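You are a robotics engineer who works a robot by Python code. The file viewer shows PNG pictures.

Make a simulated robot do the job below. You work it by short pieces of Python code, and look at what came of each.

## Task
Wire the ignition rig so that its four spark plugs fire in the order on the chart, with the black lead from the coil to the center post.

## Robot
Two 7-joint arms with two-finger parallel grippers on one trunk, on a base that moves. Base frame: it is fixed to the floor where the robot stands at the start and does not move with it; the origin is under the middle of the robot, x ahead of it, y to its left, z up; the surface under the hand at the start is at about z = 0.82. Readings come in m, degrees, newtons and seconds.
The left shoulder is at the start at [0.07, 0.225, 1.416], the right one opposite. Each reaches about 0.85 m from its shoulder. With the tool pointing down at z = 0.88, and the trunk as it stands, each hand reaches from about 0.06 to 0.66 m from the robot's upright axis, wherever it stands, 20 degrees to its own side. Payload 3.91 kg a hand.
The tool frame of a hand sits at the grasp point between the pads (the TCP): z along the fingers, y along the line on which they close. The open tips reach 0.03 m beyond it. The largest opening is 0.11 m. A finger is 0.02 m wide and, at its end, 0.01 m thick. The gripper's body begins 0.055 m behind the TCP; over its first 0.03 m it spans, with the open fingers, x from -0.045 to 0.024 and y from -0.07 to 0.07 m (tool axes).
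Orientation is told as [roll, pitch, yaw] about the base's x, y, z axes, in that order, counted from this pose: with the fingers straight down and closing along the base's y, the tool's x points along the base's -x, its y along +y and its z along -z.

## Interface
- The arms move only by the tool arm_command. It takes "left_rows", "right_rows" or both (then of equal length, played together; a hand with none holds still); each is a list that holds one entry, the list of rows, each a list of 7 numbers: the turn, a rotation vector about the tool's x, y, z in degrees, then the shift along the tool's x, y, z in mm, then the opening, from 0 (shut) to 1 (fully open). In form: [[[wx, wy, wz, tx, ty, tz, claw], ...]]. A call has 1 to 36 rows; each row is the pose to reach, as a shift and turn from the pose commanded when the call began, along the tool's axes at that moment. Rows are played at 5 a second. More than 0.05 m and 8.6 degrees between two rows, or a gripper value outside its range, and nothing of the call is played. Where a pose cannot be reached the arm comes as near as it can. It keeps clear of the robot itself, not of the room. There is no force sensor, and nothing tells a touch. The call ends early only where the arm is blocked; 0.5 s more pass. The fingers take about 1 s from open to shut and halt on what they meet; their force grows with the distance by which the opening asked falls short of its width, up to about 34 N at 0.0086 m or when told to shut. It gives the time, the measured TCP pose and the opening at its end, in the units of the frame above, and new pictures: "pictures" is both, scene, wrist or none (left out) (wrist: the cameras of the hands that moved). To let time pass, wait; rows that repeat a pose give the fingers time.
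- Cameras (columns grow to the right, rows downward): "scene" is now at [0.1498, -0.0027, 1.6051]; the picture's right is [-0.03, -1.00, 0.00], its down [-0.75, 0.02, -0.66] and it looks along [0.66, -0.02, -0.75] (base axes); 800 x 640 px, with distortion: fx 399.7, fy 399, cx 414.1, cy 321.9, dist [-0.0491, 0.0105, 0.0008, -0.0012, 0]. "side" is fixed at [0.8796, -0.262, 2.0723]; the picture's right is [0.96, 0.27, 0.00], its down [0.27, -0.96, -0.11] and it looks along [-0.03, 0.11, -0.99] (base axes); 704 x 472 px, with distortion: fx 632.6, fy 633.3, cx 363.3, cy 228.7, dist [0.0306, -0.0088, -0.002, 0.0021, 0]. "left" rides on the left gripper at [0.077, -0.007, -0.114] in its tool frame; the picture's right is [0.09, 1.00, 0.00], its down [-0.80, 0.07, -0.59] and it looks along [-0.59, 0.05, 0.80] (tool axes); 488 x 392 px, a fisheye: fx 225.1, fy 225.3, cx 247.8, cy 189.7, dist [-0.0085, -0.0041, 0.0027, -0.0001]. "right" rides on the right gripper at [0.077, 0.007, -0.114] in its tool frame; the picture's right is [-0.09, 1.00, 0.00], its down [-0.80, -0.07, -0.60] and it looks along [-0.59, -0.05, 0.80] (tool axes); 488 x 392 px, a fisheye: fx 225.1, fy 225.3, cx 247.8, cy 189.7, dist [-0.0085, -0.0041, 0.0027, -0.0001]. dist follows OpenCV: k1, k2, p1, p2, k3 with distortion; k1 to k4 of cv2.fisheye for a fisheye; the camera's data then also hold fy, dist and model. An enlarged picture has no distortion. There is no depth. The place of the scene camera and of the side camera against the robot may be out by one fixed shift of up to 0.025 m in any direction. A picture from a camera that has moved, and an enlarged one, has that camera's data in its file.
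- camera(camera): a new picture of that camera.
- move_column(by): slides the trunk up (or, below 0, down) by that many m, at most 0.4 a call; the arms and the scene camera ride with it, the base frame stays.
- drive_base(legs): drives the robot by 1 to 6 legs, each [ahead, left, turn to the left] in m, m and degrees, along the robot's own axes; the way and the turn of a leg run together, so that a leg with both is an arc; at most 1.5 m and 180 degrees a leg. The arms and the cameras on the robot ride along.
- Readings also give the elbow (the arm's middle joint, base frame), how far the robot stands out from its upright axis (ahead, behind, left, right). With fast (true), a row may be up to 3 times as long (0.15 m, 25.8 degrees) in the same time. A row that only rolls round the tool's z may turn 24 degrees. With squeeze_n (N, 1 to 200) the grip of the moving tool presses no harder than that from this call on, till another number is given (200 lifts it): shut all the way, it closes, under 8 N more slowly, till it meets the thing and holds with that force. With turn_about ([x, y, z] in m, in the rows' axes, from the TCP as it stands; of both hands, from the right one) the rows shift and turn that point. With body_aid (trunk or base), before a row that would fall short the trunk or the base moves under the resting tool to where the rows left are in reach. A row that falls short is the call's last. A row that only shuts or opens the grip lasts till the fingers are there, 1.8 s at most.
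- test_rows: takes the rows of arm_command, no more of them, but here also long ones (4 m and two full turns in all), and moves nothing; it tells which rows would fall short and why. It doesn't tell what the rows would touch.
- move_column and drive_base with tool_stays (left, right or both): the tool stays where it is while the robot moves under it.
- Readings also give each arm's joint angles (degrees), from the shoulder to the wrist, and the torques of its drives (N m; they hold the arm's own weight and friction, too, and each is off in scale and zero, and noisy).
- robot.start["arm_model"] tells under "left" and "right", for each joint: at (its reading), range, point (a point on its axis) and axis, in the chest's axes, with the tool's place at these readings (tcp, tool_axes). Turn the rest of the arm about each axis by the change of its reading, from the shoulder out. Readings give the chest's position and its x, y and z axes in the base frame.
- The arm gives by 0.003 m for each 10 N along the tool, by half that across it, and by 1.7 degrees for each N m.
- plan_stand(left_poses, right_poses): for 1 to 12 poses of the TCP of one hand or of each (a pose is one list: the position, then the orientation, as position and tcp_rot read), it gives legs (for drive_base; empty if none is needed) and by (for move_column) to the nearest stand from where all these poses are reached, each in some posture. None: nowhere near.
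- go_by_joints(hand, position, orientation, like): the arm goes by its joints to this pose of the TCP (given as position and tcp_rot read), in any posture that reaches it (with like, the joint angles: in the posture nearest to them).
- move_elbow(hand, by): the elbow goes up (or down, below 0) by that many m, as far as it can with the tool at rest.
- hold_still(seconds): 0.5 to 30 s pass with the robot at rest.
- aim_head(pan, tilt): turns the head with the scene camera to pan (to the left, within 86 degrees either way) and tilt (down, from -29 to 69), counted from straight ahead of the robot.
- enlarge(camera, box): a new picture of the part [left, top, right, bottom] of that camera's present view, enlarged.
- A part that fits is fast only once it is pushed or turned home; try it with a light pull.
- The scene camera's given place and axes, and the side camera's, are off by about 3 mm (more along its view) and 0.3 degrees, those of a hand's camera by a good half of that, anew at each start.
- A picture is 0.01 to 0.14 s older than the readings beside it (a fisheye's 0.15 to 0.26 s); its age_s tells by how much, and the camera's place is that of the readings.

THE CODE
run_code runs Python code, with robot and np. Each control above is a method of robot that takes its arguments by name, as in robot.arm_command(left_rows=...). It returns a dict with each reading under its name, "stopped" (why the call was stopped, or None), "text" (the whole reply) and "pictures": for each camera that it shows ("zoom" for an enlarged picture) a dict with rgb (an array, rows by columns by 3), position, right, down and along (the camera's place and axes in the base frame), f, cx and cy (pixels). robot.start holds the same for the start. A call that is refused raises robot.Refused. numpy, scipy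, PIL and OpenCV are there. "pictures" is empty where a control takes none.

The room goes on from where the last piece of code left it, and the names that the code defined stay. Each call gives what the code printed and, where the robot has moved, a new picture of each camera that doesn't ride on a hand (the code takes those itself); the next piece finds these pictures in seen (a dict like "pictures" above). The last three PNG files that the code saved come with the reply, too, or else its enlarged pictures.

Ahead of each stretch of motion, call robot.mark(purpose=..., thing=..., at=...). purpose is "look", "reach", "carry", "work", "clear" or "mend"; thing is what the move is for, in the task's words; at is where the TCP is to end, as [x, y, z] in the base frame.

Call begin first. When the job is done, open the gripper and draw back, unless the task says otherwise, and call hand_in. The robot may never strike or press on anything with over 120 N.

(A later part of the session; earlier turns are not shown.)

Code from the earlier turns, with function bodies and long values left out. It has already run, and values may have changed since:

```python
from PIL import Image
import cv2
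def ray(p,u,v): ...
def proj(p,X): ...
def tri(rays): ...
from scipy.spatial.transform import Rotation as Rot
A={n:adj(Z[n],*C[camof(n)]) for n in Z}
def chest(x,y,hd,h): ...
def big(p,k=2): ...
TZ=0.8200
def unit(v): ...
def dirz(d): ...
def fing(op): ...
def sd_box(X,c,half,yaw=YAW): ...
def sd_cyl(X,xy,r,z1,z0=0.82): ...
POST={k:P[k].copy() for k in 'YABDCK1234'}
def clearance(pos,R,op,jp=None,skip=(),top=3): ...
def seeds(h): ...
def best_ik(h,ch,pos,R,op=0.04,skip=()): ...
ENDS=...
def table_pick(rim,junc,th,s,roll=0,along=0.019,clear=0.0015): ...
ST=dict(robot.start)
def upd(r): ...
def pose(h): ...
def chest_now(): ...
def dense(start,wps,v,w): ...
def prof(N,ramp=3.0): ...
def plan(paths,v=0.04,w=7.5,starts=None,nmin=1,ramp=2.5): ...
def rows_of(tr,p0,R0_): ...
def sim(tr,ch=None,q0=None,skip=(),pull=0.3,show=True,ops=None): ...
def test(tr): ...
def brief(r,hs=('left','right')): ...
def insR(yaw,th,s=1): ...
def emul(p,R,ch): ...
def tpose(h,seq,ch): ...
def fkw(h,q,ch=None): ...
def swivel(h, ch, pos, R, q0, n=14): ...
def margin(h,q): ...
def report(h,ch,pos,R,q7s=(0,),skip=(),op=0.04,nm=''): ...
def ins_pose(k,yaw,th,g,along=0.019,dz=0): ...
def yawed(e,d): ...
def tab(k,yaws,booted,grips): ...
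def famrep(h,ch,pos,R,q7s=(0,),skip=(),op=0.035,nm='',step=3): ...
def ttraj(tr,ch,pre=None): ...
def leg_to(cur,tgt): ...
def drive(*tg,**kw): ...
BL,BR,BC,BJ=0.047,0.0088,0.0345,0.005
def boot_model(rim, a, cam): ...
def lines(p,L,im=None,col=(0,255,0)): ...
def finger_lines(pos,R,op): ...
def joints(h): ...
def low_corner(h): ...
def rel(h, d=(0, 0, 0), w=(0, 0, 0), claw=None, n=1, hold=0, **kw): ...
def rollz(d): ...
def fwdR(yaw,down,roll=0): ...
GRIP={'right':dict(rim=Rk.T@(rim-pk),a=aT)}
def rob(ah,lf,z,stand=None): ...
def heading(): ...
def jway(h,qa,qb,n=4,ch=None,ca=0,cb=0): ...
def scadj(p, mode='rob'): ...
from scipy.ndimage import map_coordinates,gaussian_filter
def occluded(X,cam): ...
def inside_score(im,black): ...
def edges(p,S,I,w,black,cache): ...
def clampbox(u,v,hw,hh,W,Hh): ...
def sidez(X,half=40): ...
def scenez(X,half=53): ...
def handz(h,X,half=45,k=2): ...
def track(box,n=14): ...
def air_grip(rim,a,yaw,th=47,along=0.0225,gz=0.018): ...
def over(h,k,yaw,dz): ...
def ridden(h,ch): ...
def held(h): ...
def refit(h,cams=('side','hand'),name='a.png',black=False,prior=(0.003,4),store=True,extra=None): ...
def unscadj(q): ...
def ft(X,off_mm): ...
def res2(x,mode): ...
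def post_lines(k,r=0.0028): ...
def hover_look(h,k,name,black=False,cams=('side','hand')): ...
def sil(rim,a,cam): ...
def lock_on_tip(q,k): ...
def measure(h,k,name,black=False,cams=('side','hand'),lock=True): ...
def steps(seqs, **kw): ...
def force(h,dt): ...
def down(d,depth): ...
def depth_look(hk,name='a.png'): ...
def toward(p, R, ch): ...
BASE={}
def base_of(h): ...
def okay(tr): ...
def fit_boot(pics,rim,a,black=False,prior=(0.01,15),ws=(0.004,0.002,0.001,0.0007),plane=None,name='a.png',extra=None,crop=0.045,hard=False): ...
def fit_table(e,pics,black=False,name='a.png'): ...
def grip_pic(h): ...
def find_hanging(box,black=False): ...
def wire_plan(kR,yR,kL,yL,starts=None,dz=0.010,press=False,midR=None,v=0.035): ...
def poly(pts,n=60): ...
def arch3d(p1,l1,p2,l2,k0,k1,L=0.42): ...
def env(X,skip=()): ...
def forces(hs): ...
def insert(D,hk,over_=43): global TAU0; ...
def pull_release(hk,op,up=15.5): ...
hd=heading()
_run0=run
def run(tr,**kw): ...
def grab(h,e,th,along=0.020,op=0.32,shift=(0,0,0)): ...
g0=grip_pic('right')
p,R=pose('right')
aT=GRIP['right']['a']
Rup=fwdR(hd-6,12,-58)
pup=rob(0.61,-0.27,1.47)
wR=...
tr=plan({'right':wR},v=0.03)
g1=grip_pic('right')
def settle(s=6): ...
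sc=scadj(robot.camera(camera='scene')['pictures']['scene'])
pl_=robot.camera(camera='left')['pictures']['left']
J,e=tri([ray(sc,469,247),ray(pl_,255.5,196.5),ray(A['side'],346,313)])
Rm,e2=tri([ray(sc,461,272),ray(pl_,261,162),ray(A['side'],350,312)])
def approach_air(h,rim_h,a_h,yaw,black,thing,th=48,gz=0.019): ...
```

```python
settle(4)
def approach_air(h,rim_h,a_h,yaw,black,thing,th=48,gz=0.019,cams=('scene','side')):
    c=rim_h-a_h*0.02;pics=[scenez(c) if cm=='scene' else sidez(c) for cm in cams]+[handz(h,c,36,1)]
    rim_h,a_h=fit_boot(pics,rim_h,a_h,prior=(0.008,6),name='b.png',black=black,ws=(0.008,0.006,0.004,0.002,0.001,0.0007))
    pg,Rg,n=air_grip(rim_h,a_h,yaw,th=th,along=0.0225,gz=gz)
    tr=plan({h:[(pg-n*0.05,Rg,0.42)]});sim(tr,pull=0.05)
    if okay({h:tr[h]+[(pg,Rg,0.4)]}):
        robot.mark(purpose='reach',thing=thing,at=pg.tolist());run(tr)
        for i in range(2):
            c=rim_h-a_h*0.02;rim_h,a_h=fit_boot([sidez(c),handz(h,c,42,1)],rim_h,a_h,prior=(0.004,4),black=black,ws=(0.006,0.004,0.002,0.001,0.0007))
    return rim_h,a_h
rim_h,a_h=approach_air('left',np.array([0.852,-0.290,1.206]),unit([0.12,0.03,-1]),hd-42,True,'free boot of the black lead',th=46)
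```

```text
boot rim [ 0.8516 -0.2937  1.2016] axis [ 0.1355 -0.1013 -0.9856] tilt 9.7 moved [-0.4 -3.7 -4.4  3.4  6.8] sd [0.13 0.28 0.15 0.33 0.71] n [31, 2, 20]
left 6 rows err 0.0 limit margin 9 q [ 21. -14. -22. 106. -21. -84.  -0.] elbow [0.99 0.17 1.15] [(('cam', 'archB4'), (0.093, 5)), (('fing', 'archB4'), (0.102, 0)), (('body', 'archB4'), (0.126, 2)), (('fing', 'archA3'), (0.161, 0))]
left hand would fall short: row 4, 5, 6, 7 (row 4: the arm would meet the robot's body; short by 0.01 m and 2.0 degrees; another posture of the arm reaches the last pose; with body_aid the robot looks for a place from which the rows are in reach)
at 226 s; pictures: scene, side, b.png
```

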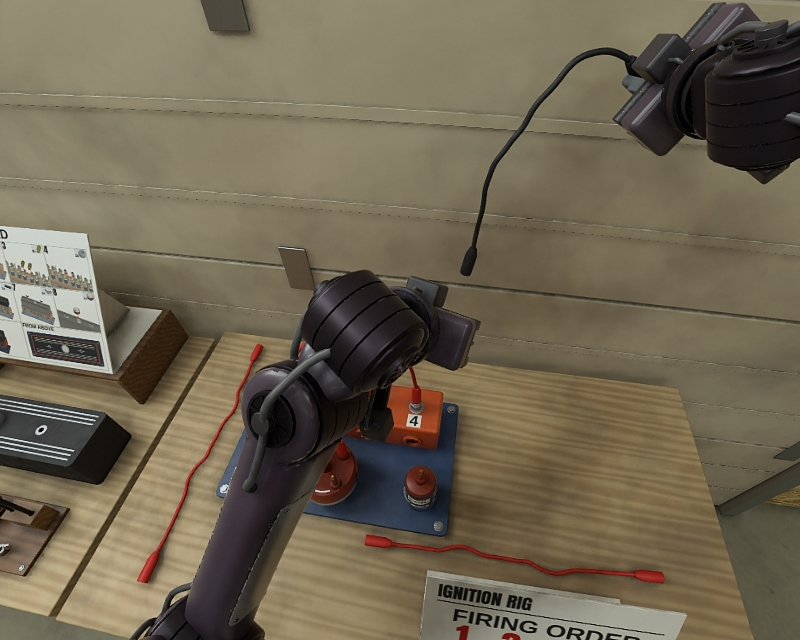

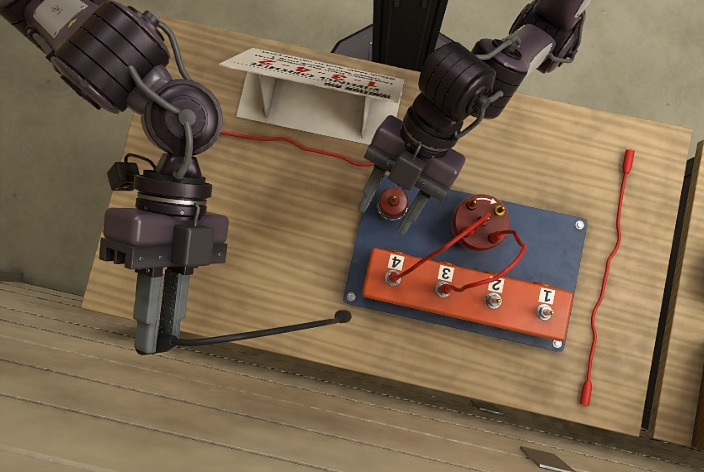

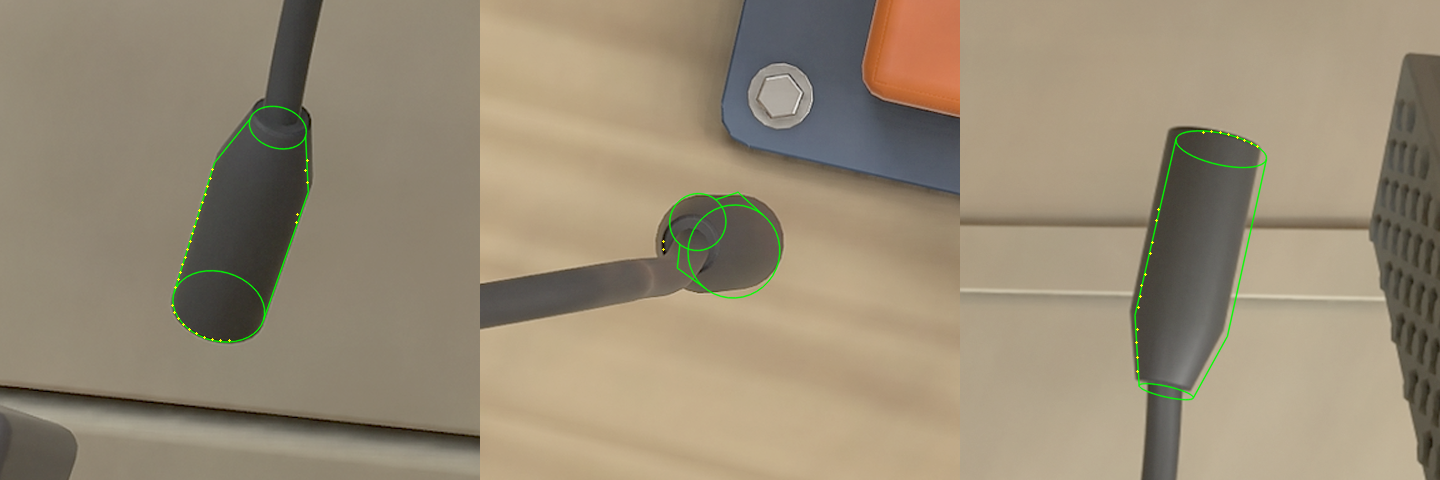

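```python
def inside_score(im,black):
    f=gaussian_filter(im.astype(float),(0.8,0.8,0))+4
    if black: return np.clip((92-f[...,0])/40,0,1),f
    return np.clip((0.50-f[...,1]/f[...,0])/0.28,0,1),f
c=np.array([0.849,-0.290,1.225]);pics=[scenez(c),sidez(c),handz('left',c,36,1)]
rim_h,a_h=fit_boot(pics,np.array([0.851,-0.291,1.204]),unit([0.14,0.0,-1]),prior=(0.008,6),name='b.png',black=True,ws=(0.004,0.003,0.002,0.001,0.0007))
pg,Rg,n=air_grip(rim_h,a_h,hd-36,th=47,along=0.0225,gz=0.019);pre=pg-n*0.06
fam=swivel('left',chest_now(),pre,Rg,ST['left_joint angles'],n=14)
qa=np.array(ST['left_joint angles'])
for q_,jp in fam[::2]:
    path=[fkw('left',qa+(q_-qa)*t)[0] for t in np.linspace(0,1,11)];line=[path[0]+(path[-1]-path[0])*t for t in np.linspace(0,1,11)]
    print(np.round(q_),np.round(jp[3],2),'dev',round(max(np.linalg.norm(a_-b_) for a_,b_ in zip(path,line)),3),'nearest',round(min(np.linalg.norm(x-pg) for x in path),3))
```

```text
boot rim [ 0.8517 -0.292   1.2009] axis [ 0.1445  0.0247 -0.9892] tilt 8.4 moved [ 0.7 -1.  -3.1 -0.1 -1.4] sd [0.07 0.09 0.1  0.17 0.27] n [44, 55, 11]
[  42.   -7.  -50.   96.   80. -101.  -61.] [1.04 0.09 1.2 ] dev 0.013 nearest 0.06
[ 35.  -8. -45. 100.  59. -97. -47.] [1.03 0.11 1.18] dev 0.01 nearest 0.06
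[ 31.  -9. -40. 103.  37. -95. -31.] [1.02 0.13 1.17] dev 0.007 nearest 0.06
[ 28. -10. -35. 104.  15. -94. -15.] [1.01 0.14 1.16] dev 0.003 nearest 0.06
[ 26. -12. -29. 105.  -7. -94.   1.] [1.   0.15 1.16] dev 0.003 nearest 0.06
[ 26. -15. -23. 104. -29. -95.  16.] [0.99 0.15 1.16] dev 0.006 nearest 0.06
[ 27. -19. -17. 101. -51. -96.  32.] [0.97 0.14 1.17] dev 0.011 nearest 0.06
at 231 s; pictures: b.png
```

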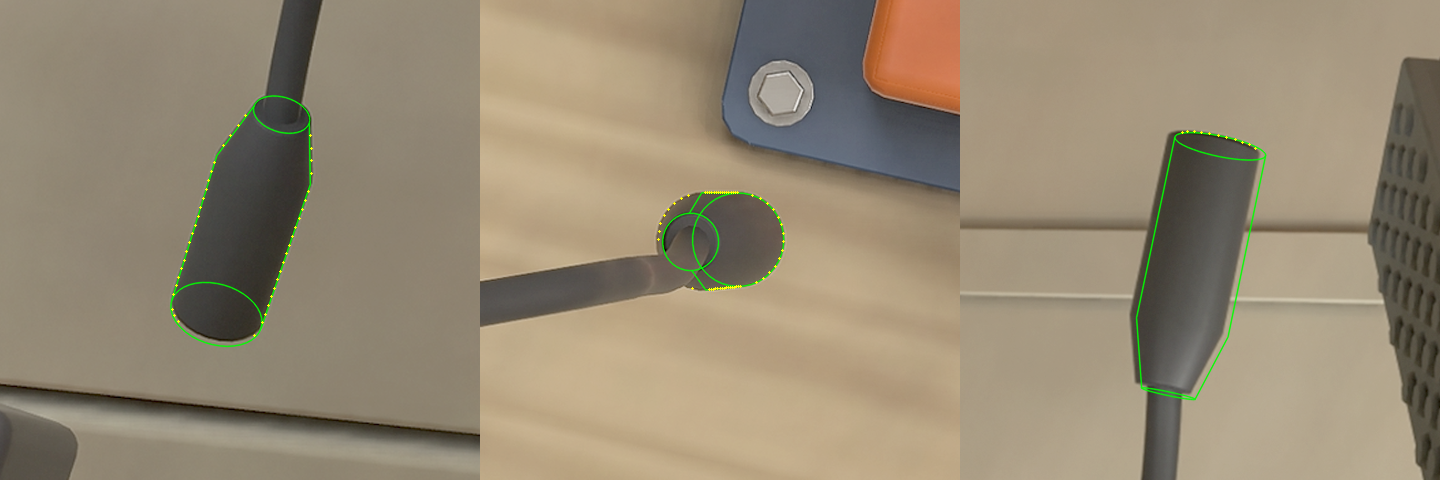

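```python
for yw,th in((hd-26,43),(hd-20,42),(hd-15,40)):
    pg,Rg,n=air_grip(rim_h,a_h,yw,th=th,along=0.0225,gz=0.019)
    tr=plan({'left':[(pg-n*0.05,Rg,0.42)]});sim(tr,pull=0.05)
    if okay({'left':tr['left']+[(pg,Rg,0.4)]}):
        robot.mark(purpose='reach',thing='free boot of the black lead',at=pg.tolist());run(tr)
        for i in range(2):
            c=rim_h-a_h*0.02;rim_h,a_h=fit_boot([sidez(c),handz('left',c,42,1)],rim_h,a_h,prior=(0.004,4),black=True)
        break
print(yw,th)
```

```text
left 6 rows err 0.0 limit margin 18 q [ 32.  -4. -39. 104. -13. -90.  26.] elbow [1.05 0.13 1.17] [(('fing', 'archB4'), (0.103, 0)), (('cam', 'archB4'), (0.121, 5)), (('body', 'archB4'), (0.131, 2)), (('fing', 'archA3'), (0.158, 1))]
every row is in reach
t 236.3 stopped: None
  left [0.8601, -0.2314, 1.2413] [11.1, -42.9, -110.2] op 0.0466 q [31.9, -3.9, -38.8, 104.5, -14.5, -90.7, 27.3] elb [1.0504, 0.1327, 1.1663]
  err left [ 0.2 -1.   1.9] mm [ 0.32 -0.37 -0.1 ]
boot rim [ 0.8544 -0.288   1.2003] axis [ 0.1592  0.0497 -0.986 ] tilt 9.6 moved [ 2.7  4.  -0.5  0.3 -1.6] sd [0.1  0.12 0.08 0.2  0.36] n [36, 54]
boot rim [ 0.8495 -0.2925  1.1981] axis [ 0.095   0.0274 -0.9951] tilt 5.7 moved [-4.9 -4.5 -2.2 -3.1  2.4] sd [0.13 0.09 0.14 0.34 0.26] n [48, 7]
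-102.44320211650827 43
at 238 s; pictures: scene, side, a.png
```

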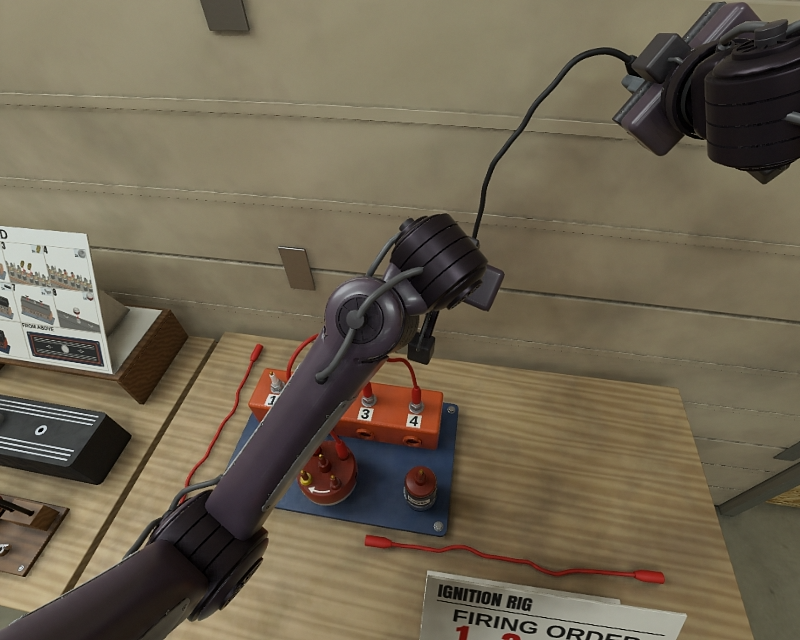

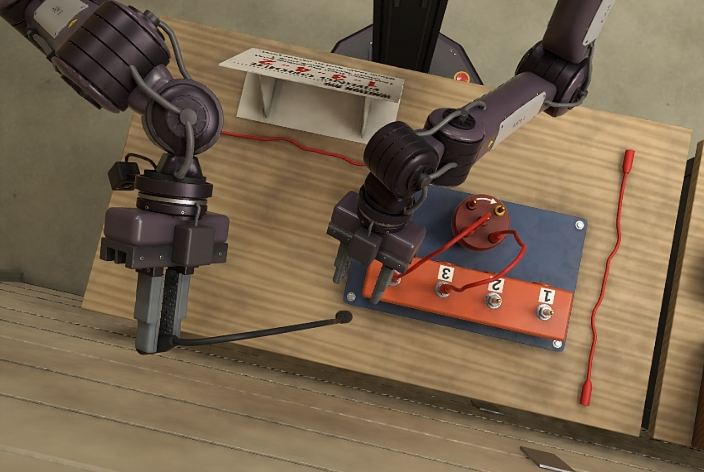

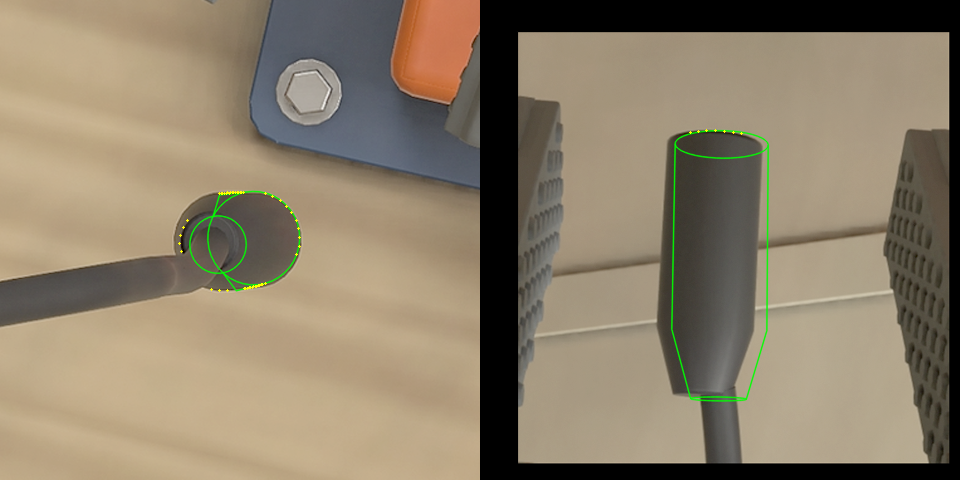

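```python
rim_h=np.array([0.8517,-0.291,1.2005]);a_h=unit([0.1445,0.025,-0.989])
pg,Rg,n=air_grip(rim_h,a_h,yw,th=th,along=0.0225,gz=0.019)
tr=plan({'left':[(pg,Rg,0.36)]},v=0.018);tr['left']+=[(pg,Rg,0.0)];run(tr)
p,R=pose('left');GRIP['left']=dict(rim=R.T@(rim_h-p)*[1,0,1],a=unit(R.T@a_h*[1,0,1]));print(GRIP['left'])
refit('left',name='a.png',store=False,prior=(0.003,2),black=True);refit('right',name='b.png',store=False,prior=(0.002,2),black=True);
```

```text
t 244.1 stopped: None
  left [0.8482, -0.2779, 1.2365] [10.5, -43.3, -109.7] op 0.0161 q [37.5, -6.9, -38.3, 93.1, -13.6, -85.1, 26.8] elb [1.0403, 0.1066, 1.1851]
  err left [-1.3  0.4  0.2] mm [ 0.07  0.18 -0.01]
{'rim': array([0.0166, 0.    , 0.0347]), 'a': array([0.731 , 0.    , 0.6824])}
boot rim [ 0.8487 -0.2918  1.2   ] axis [ 0.1484  0.0299 -0.9885] tilt 8.7 moved [-1.6 -1.1 -0.4  0.3 -0.4] sd [0.23 0.12 0.15 0.41 0.4 ] n [40, 10]
left in tool {'rim': array([ 0.0157, -0.0014,  0.0358]), 'a': array([0.7348, 0.0062, 0.6783])} theta 42.7
boot rim [ 0.6757 -0.3648  1.4528] axis [-0.7565 -0.3442 -0.556 ] tilt 56.2 moved [-1.1  1.   0.6 -0.4 -0.9] sd [0.1  0.17 0.1  0.24 0.31] n [18, 36]
right in tool {'rim': array([ 0.0202, -0.0008,  0.0327]), 'a': array([ 0.9365, -0.001 ,  0.3506])} theta 20.5
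at 246 s; pictures: scene, side, a.png, b.png
```

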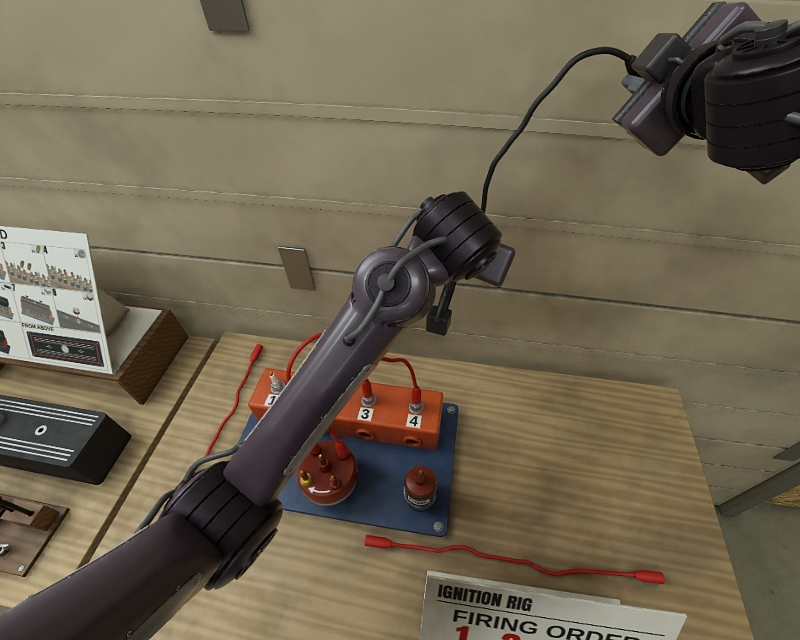

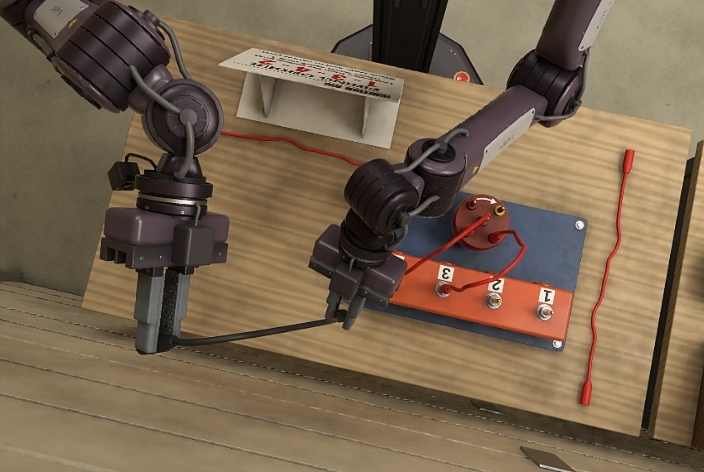

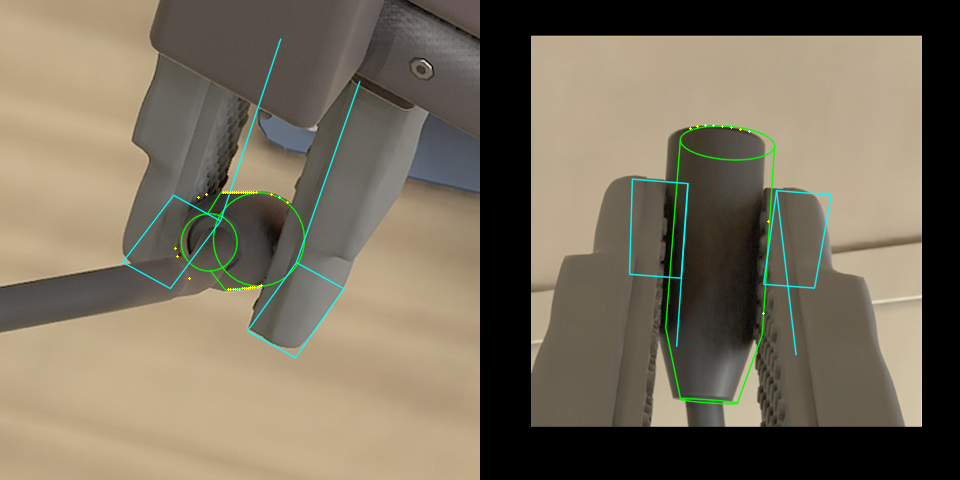

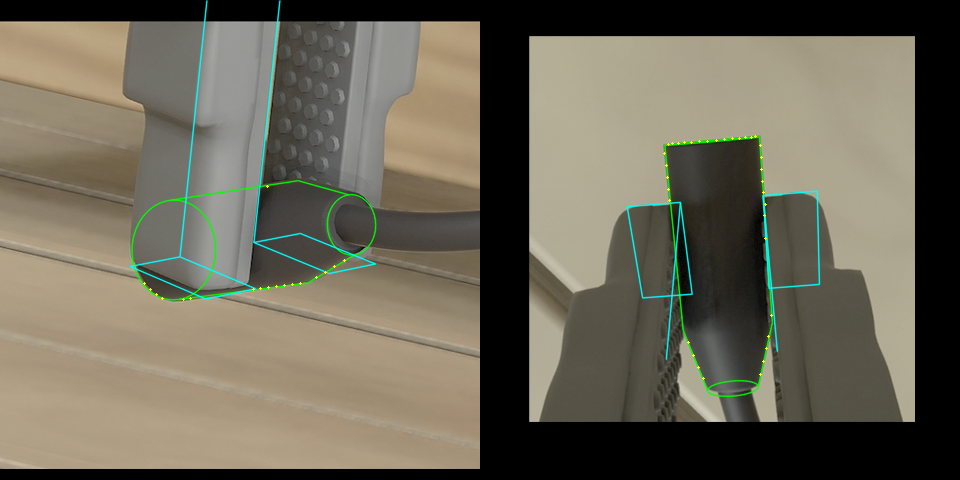

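```python
GRIP['left']=dict(rim=np.array([0.0162,0,0.0352]),a=unit([0.733,0,0.680]));GRIP['right']=dict(rim=np.array([0.020,0,0.0331]),a=unit([0.934,0,0.357]))
def black_plan(yR,yL,starts=None,press=False):
    pr,Rr=over('right','K',yR,0.010);pl,Rl=over('left','C',yL,0.010)
    s=starts or {h:(*pose(h),0) for h in('left','right')};r0,R0_=s['right'][:2];l0,L0=s['left'][:2]
    sl=lambda Ra,Rb,f:(Rot.from_matrix(Ra)*Rot.from_rotvec(f*Rot.from_matrix(Ra.T@Rb).as_rotvec())).as_matrix()
    wR=[((r0+pr)/2+[0.0,-0.01,0.02],sl(R0_,Rr,0.5),0),(pr+[-0.005,-0.005,0.07],Rr@rollz(-4),0),(pr,Rr,0)]
    wL=[(np.array([0.97,-0.09,1.225]),sl(L0,Rl,0.5),0),(pl-dirz(yL)*0.03+[0,0,0.10],Rl,0),(pl-dirz(yL)*0.008+[0,0,0.025],Rl,0),(pl,Rl,0)]
    if press: wR.append((pr-[0,0,0.042],Rr,0));wL.append((pl-[0,0,0.042],Rl,0))
    return plan({'right':wR,'left':wL},starts=s,v=0.032)
for stand,yR,yL in((None,358,232),(None,345,232),((0.88,0.42,-80,0),358,232),((0.90,0.40,-85,0),358,232)):
    ch=chest(*stand) if stand else chest_now();starts={h:ridden(h,ch) for h in('left','right')}
    tr=black_plan(yR,yL,starts,True);print(stand,yR,yL);sim(tr,ch,skip=('C','K'),pull=0.05);print(ttraj(tr,ch)[:250]);print(max(np.linalg.norm(a_[0]-b_[0]) for a_,b_ in zip(tr['left'],tr['right'])))
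```

```text
None 358 232
right 22 rows err 0.0 limit margin 11 q [ 11.  48. -54.  96. -24.  18.  23.] elbow [0.41 0.1  1.2 ] [(('fing', 'coil'), (0.018, 21)), (('fore', 'chart'), (0.038, 21)), (('body', 'coil'), (0.064, 21)), (('body', 'chart'), (0.074, 19))]
left 22 rows err 0.0558 limit margin 1 q [   3.  -22.   16.  104.   83. -110. -151.] elbow [0.94 0.25 1.13] [(('fing', 'pA'), (0.009, 20)), (('fing', 'archA3'), (0.01, 19)), (('fing', 'archB4'), (0.011, 18)), (('fing', 'pD'), (0.013, 20))]
between arms 0.114 0
every row is in reach
0.2837613459238124
None 345 232
right 22 rows err 0.0 limit margin 9 q [  4.  49. -56. 102.  -7.  10.  27.] elbow [0.4  0.12 1.2 ] [(('fore', 'chart'), (0.009, 21)), (('fing', 'coil'), (0.018, 21)), (('wrist', 'chart'), (0.035, 21)), (('body', 'chart'), (0.054, 18))]
left 22 rows err 0.0558 limit margin 1 q [   3.  -22.   16.  104.   83. -110. -151.] elbow [0.94 0.25 1.13] [(('fing', 'pA'), (0.009, 20)), (('fing', 'archA3'), (0.01, 19)), (('fing', 'archB4'), (0.011, 18)), (('fing', 'pD'), (0.013, 20))]
between arms 0.114 0
every row is in reach
0.2837408929600784
(0.88, 0.42, -80, 0) 358 232
right 21 rows err 0.0 limit margin 16 q [ 26.  43. -54.  73. -40.  33.  18.] elbow [0.5  0.17 1.22] [(('fing', 'coil'), (0.018, 20)), (('fore', 'chart'), (0.039, 20)), (('body', 'coil'), (0.064, 20)), (('body', 'chart'), (0.074, 18))]
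left 21 rows err 0.0937 limit margin 1 q [  12.  -22.    6.   94.   83. -101. -135.] elbow [1.02 0.29 1.15] [(('fing', 'pA'), (0.009, 19)), (('fing', 'archA3'), (0.011, 17)), (('fing', 'archB4'), (0.012, 17)), (('fing', 'pD'), (0.013, 19))]
between arms 0.115 0
every row is in reach
0.28401802923601327
(0.9, 0.4, -85, 0) 358 232
right 21 rows err 0.0 limit margin 16 q [ 28.  41. -57.  73. -43.  33.  15.] elbow [0.51 0.17 1.21] [(('fing', 'coil'), (0.018, 20)), (('fore', 'chart'), (0.04, 20)), (('body', 'coil'), (0.064, 20)), (('body', 'chart'), (0.074, 18))]
left 21 rows err 0.0922 limit margin 1 q [   6.  -22.    6.  101.   83. -100. -133.] elbow [1.02 0.29 1.14] [(('fing', 'pA'), (0.009, 19)), (('fing', 'archA3'), (0.01, 18)), (('fing', 'archB4'), (0.011, 17)), (('fing', 'pD'), (0.013, 19))]
between arms 0.115 0
every row is in reach
0.28397234135188615
at 256 s; pictures: scene, side
```

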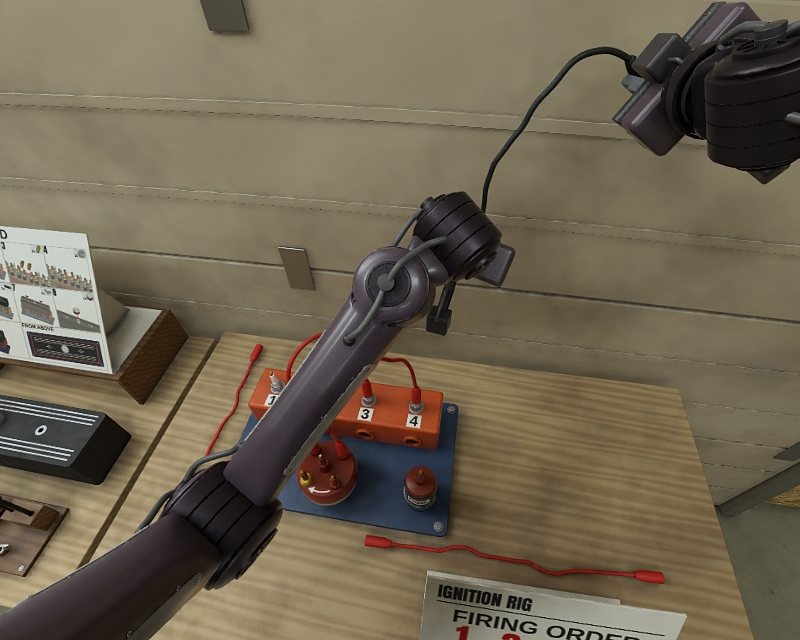

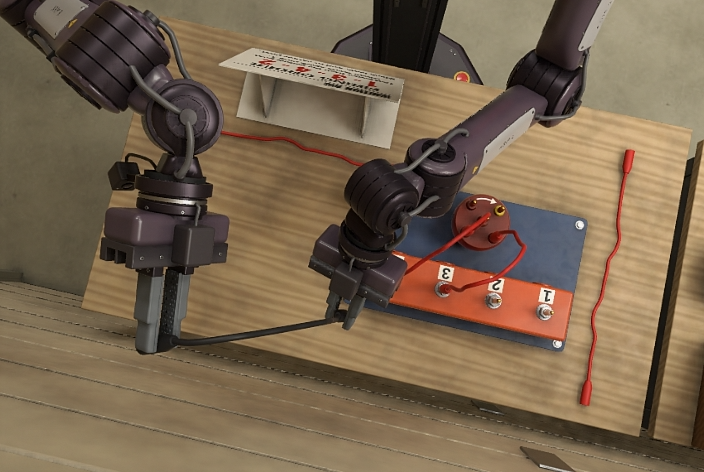

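```python
def black_plan(yR,yL,starts=None,press=False,flat=22,ym=240):
    pr,Rr=over('right','K',yR,0.010);pl,Rl=over('left','C',yL,0.010)
    s=starts or {h:(*pose(h),0) for h in('left','right')};r0,R0_=s['right'][:2];l0,L0=s['left'][:2]
    sl=lambda Ra,Rb,f:(Rot.from_matrix(Ra)*Rot.from_rotvec(f*Rot.from_matrix(Ra.T@Rb).as_rotvec())).as_matrix()
    wR=[((r0+pr)/2+[0.0,-0.01,0.02],sl(R0_,Rr,0.5),0),(pr+[-0.005,-0.005,0.07],Rr@rollz(-4),0),(pr,Rr,0)]
    wL=[(np.array([0.98,-0.11,1.21]),insR(ym,flat),0),(pl-dirz(yL)*0.035+[0,0,0.10],insR(yL,(flat+43)/2),0),(pl-dirz(yL)*0.008+[0,0,0.025],Rl,0),(pl,Rl,0)]
    if press: wR.append((pr-[0,0,0.042],Rr,0));wL.append((pl-[0,0,0.042],Rl,0))
    return plan({'right':wR,'left':wL},starts=s,v=0.032)
for stand,yR,yL,flat in((None,367,232,22),(None,367,240,30),((0.92,0.42,-85,0),367,232,25),((0.92,0.42,-85,0),367,238,32)):
    ch=chest(*stand) if stand else chest_now();starts={h:ridden(h,ch) for h in('left','right')}
    tr=black_plan(yR,yL,starts,True,flat);print(stand,yR,yL,flat);sim(tr,ch,skip=('C','K'),pull=0.05);print(ttraj(tr,ch)[:250])
```

```text
None 367 232 22
right 22 rows err 0.0 limit margin 13 q [ 18.  45. -55.  90. -35.  24.  18.] elbow [0.42 0.08 1.2 ] [(('fing', 'coil'), (0.018, 21)), (('fore', 'chart'), (0.059, 21)), (('body', 'coil'), (0.064, 21)), (('fing', 'archB4'), (0.091, 14))]
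left 22 rows err 0.0 limit margin 7 q [-16.  27.  -2. 106. -51. -23.  18.] elbow [1.16 0.39 1.15] [(('fing', 'pA'), (0.009, 20)), (('fing', 'archA3'), (0.01, 19)), (('fing', 'archB4'), (0.011, 18)), (('fing', 'pD'), (0.013, 20))]
between arms 0.117 0
every row is in reach
None 367 240 30
right 22 rows err 0.0 limit margin 13 q [ 18.  45. -55.  90. -35.  24.  18.] elbow [0.42 0.08 1.2 ] [(('fing', 'coil'), (0.018, 21)), (('fore', 'chart'), (0.059, 21)), (('body', 'coil'), (0.064, 21)), (('fing', 'archB4'), (0.091, 14))]
left 22 rows err 0.0028 limit margin 1 q [-21.  22.  -1. 110. -44. -27.  17.] elbow [1.13 0.41 1.15] [(('fing', 'pA'), (0.008, 20)), (('fing', 'archB4'), (0.01, 18)), (('fing', 'pD'), (0.012, 20)), (('fing', 'archA3'), (0.013, 18))]
between arms 0.116 0
every row is in reach
(0.92, 0.42, -85, 0) 367 232 25
right 21 rows err 0.0 limit margin 16 q [ 43.  35. -68.  55. -55.  45.   4.] elbow [0.56 0.14 1.23] [(('fing', 'coil'), (0.018, 20)), (('body', 'coil'), (0.064, 20)), (('fore', 'chart'), (0.065, 20)), (('body', 'chart'), (0.094, 17))]
left 21 rows err 0.0 limit margin 17 q [ -7.  16. -11.  99. -39. -34.  14.] elbow [1.23 0.39 1.13] [(('fing', 'pA'), (0.009, 19)), (('fing', 'archA3'), (0.011, 17)), (('fing', 'archB4'), (0.012, 17)), (('fing', 'pD'), (0.013, 19))]
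between arms 0.118 0
every row is in reach
(0.92, 0.42, -85, 0) 367 238 32
right 21 rows err 0.0 limit margin 16 q [ 43.  35. -68.  55. -55.  45.   4.] elbow [0.56 0.14 1.23] [(('fing', 'coil'), (0.018, 20)), (('body', 'coil'), (0.064, 20)), (('fore', 'chart'), (0.065, 20)), (('body', 'chart'), (0.094, 17))]
left 21 rows err 0.0 limit margin 9 q [-11.   8.  -8. 101. -32. -39.   7.] elbow [1.19 0.41 1.12] [(('fing', 'pA'), (0.008, 19)), (('fing', 'archB4'), (0.011, 17)), (('fing', 'archA3'), (0.012, 18)), (('fing', 'pD'), (0.013, 19))]
between arms 0.117 0
every row is in reach
at 265 s; pictures: scene, side
```

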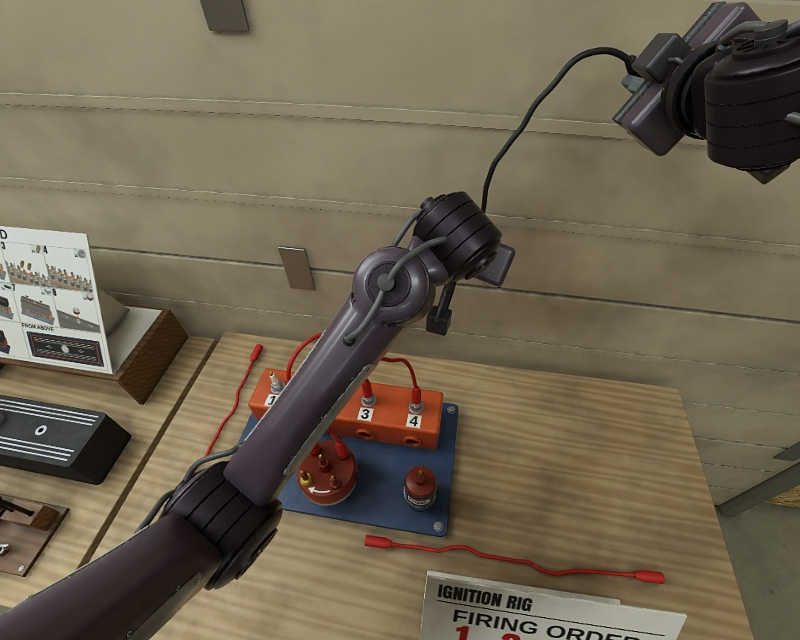

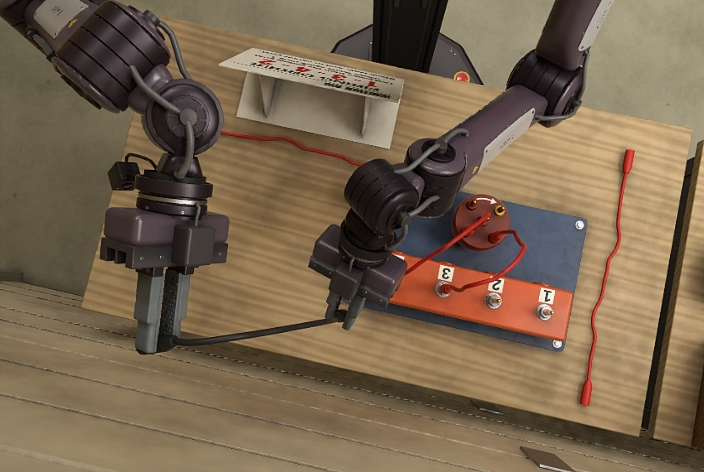

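```python
tr=black_plan(367,232,None,False,22);print([round(float(a_[0][2]),2) for a_ in tr['left']])
robot.mark(purpose='carry',thing='black lead over the coil and the center post',at=tr['left'][-1][0].tolist())
k=len(tr['left'])-5
run({h:t[:k] for h,t in tr.items()})
for h in tr: print(clearance(*pose(h),0.018,joints(h),('C','K')))
rest={h:t[k:] for h,t in tr.items()};sim(rest,skip=('C','K'),pull=0.05);okay(rest);
```

```text
[1.24, 1.24, 1.24, 1.23, 1.23, 1.23, 1.22, 1.22, 1.21, 1.2, 1.19, 1.18, 1.16, 1.15, 1.12, 1.1, 1.07, 1.05, 1.02, 1.01, 1.0]
t 270.3 stopped: None
  right [0.8363, -0.0944, 1.1105] [-17.7, -66.2, 22.3] op 0.0154 q [15.3, 58.8, -38.9, 115.3, -38.8, 15.4, 31.7] elb [0.3757, 0.0859, 1.2584]
  left [1.0739, -0.0247, 1.0978] [0.9, -56.5, -129.0] op 0.016 q [-22.9, 27.4, 17.4, 126.6, -67.2, -14.0, 33.6] elb [1.1608, 0.4207, 1.163]
  err right [ 1.   0.3 -2.4] mm [0.04 0.21 0.3 ]
  err left [ 1.4  0.1 -0.2] mm [-0.48 -0.26 -0.18]
[(0.093, 'fing', 'archB4'), (0.128, 'body', 'chart'), (0.137, 'fing', 'p4')]
[(0.036, 'fing', 'archA3'), (0.045, 'fing', 'archB4'), (0.099, 'fing', 'pA')]
right 5 rows err 0.0 limit margin 34 q [ 15.  47. -49.  96. -39.  21.  21.] elbow [0.42 0.09 1.21] [(('fing', 'coil'), (0.06, 4)), (('fore', 'chart'), (0.076, 4)), (('body', 'chart'), (0.092, 4)), (('fing', 'archB4'), (0.103, 0))]
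left 5 rows err 0.0 limit margin 19 q [-15.  28.  -1. 112. -56. -25.  25.] elbow [1.17 0.39 1.16] [(('fing', 'archA3'), (0.011, 4)), (('fing', 'archB4'), (0.012, 3)), (('fing', 'pA'), (0.013, 4))]
between arms 0.146 4
every row is in reach
at 270 s; pictures: scene, side
```

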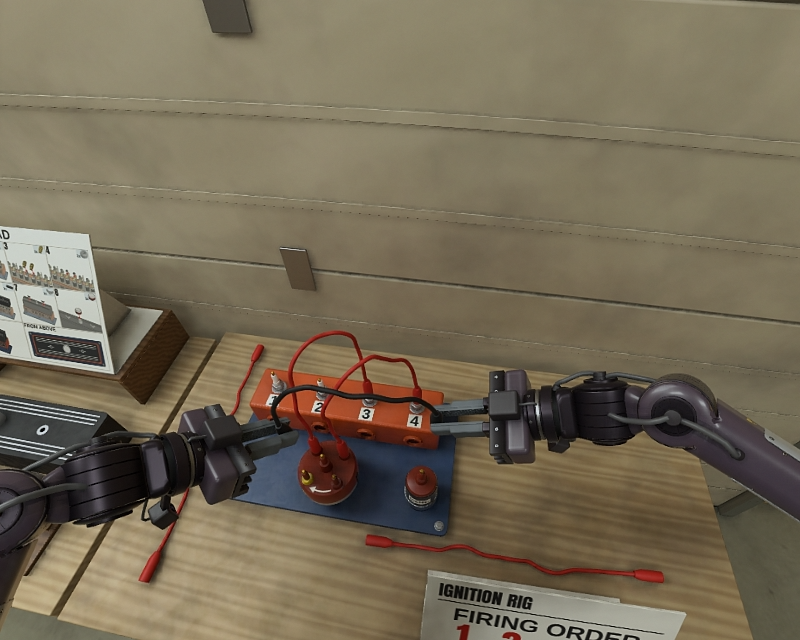

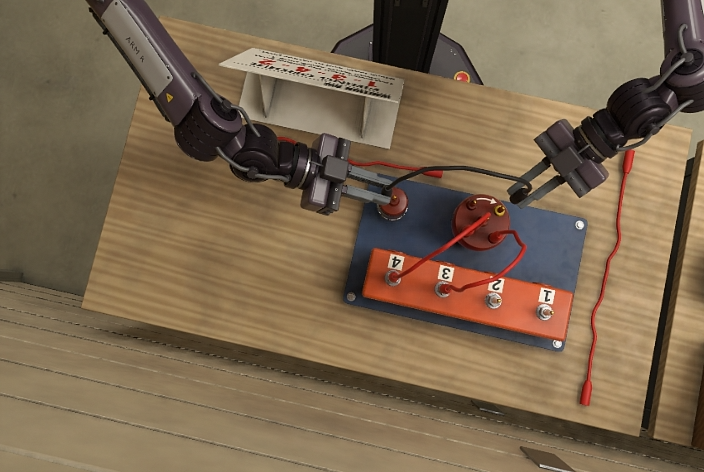

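```python
run(rest)
HL=hover_look('left','C','a.png',cams=('side','hand','right'));HR=hover_look('right','K','b.png',cams=('side','hand','left'))
```

```text
t 271.8 stopped: None
  right [0.8462, -0.0753, 1.001] [-0.1, -68.9, 7.0] op 0.0154 q [13.8, 48.6, -47.6, 97.7, -38.8, 20.7, 21.2] elb [0.4099, 0.0865, 1.2147]
  left [1.0498, -0.054, 1.0036] [0.0, -47.3, -128.2] op 0.0157 q [-15.9, 25.3, 1.2, 112.9, -57.9, -26.7, 23.8] elb [1.1539, 0.3908, 1.1498]
  err right [-3.2  0.1 -0.2] mm [-0.06  0.18 -0.09]
  err left [-1.5 -2.  -0.4] mm [-0.12  0.09 -0.2 ]
left rim - tip (mm) [-1.6 -2.1  9.6] axis [-0.0016 -0.0021 -1.    ]
right rim - tip (mm) [-3.2  0.1  9.7] axis [-0.0031 -0.001  -1.    ]
at 272 s; pictures: scene, side
```

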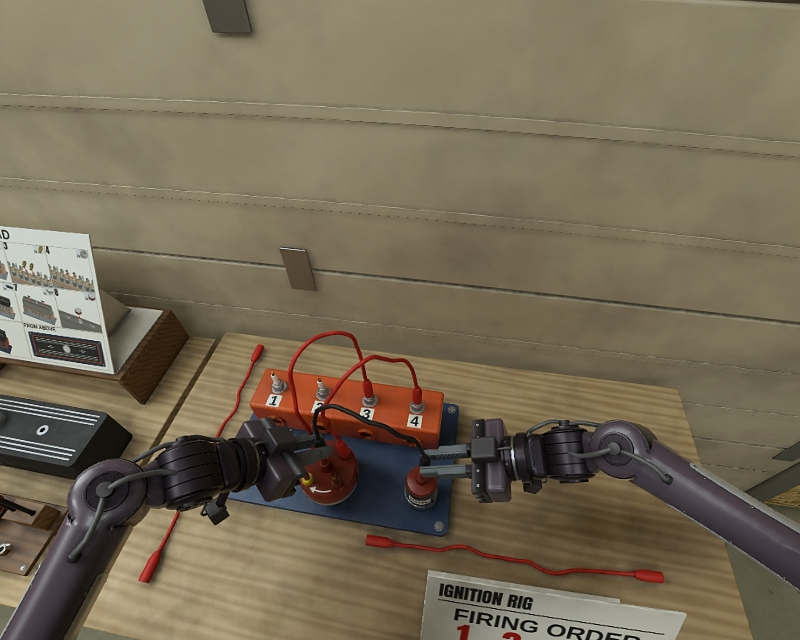

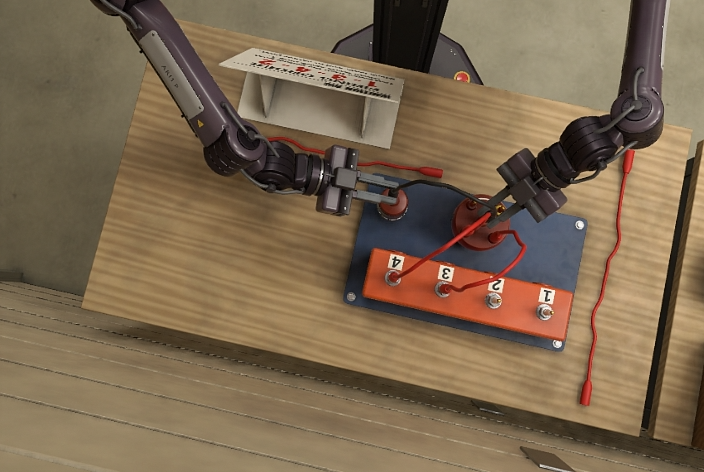

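View /workdir/runs/start0/a.png

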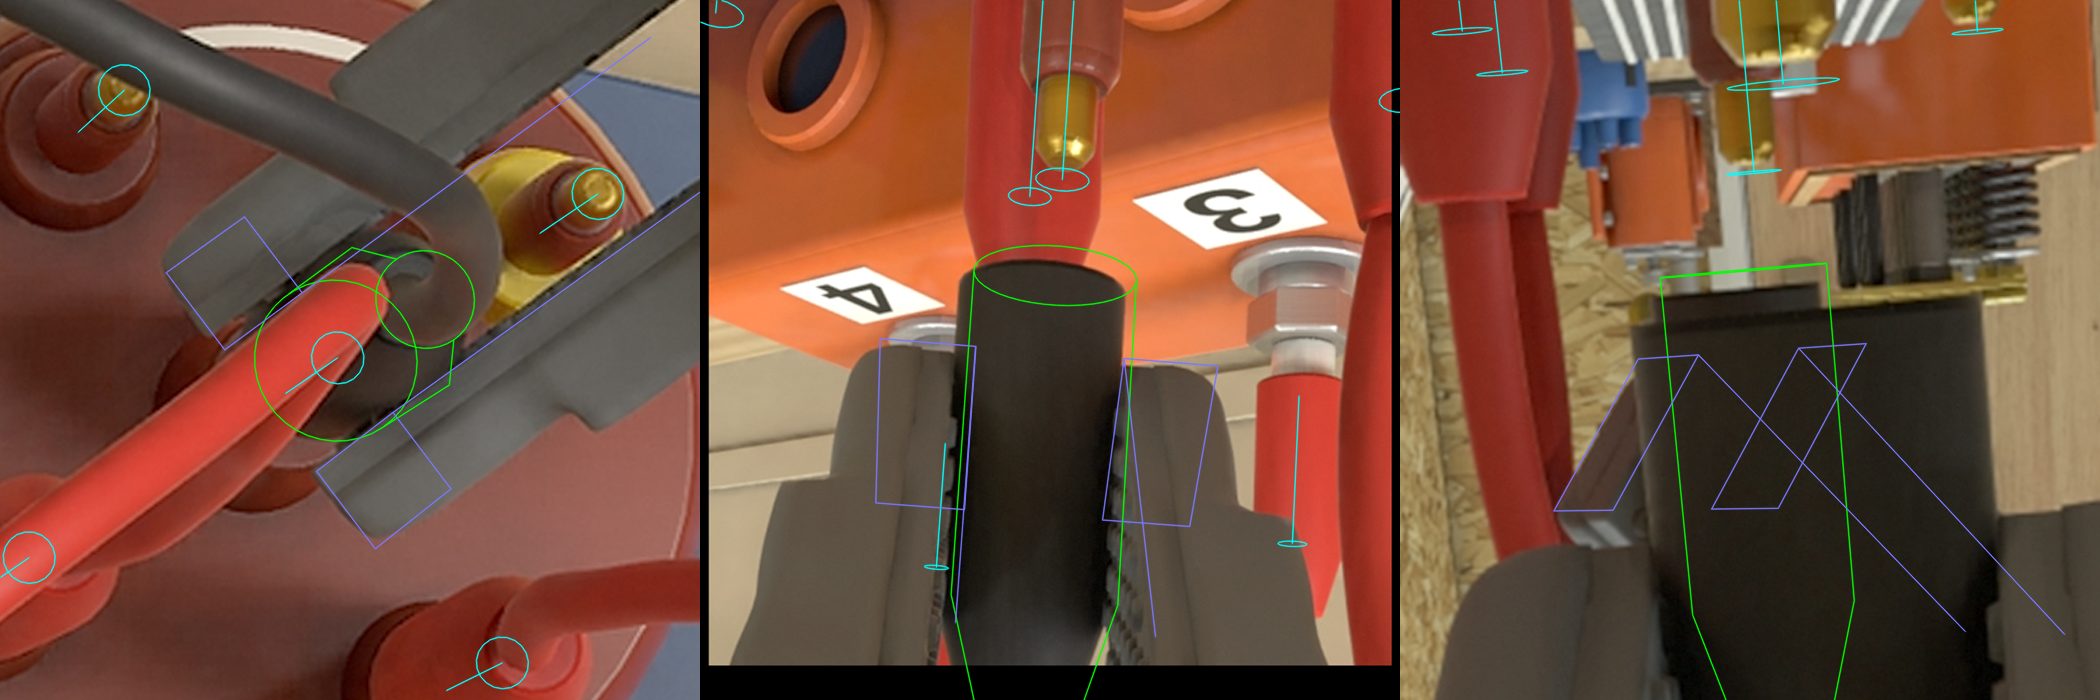

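View /workdir/runs/start0/b.png

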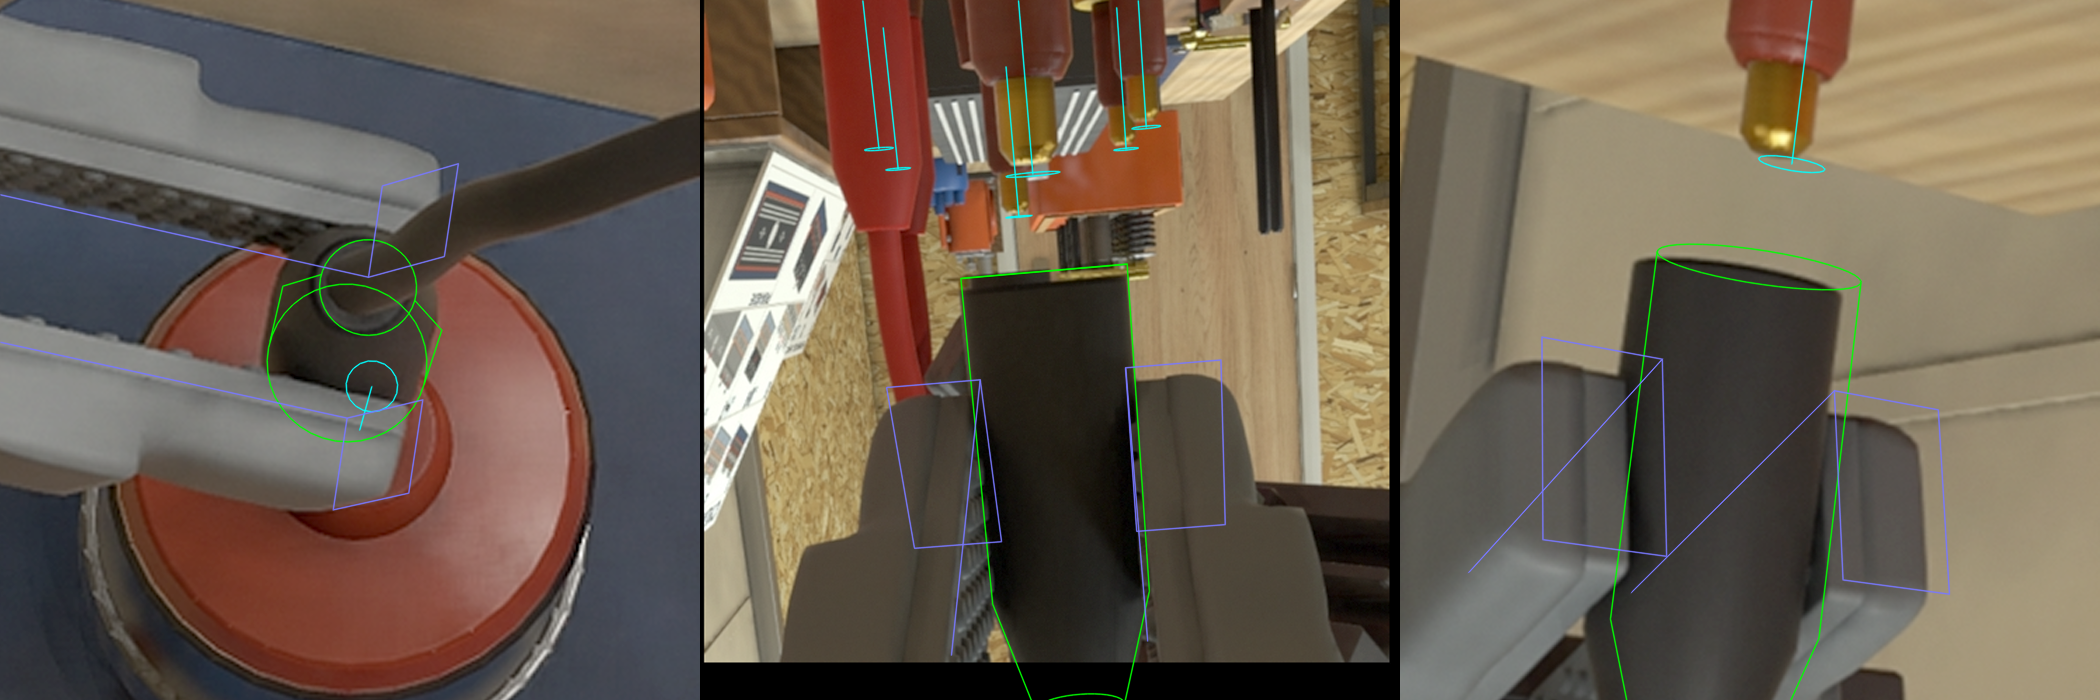

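```python
def tile(q,c,size=0.05,n=640,gam=0.6):
    mm=np.linalg.norm(np.array(c)-q['position'])/q['f'];cc=proj(q,c)[0];kk=n/(size/mm)
    M=np.array([[kk,0,n/2-kk*cc[0]],[0,kk,n/2-kk*cc[1]]]);z=dict(q);z['rgb']=cv2.warpAffine(q['rgb'],M,(n,n),flags=cv2.INTER_CUBIC);z['f']=q['f']*kk;z['cx']=kk*q['cx']+M[0,2];z['cy']=kk*q['cy']+M[1,2]
    z['rgb']=(255*(z['rgb']/255.)**gam).astype(np.uint8);return z
c=POST['C']+[0,0,0.012]
T=[tile(handz('right',c,33,1),c,0.05,gam=0.5),tile(sidez(c+[0,0,0.02]),c+[0,0,0.02],0.05,gam=0.5),tile(scenez(c),c+[0,0,0.015],0.07,gam=0.5)]
Image.fromarray(np.hstack([t_['rgb'] for t_ in T])).save('a.png')
for t_ in T: print(proj(t_,[POST['C'],POST['C']+[0,0,0.0128],POST['C']+[0,0,0.0128+BC],POST['C']+[0,0,0.0128+BL]]).round(1).tolist())
```

```text
[[305.7, 153.5], [320.9, 331.0], [360.4, 791.0], [374.1, 951.3]]
[[240.3, 374.5], [271.6, 353.1], [359.8, 292.8], [393.1, 270.0]]
[[366.6, 427.0], [344.9, 377.1], [283.0, 235.0], [259.3, 180.6]]
at 272 s; pictures: a.png
```

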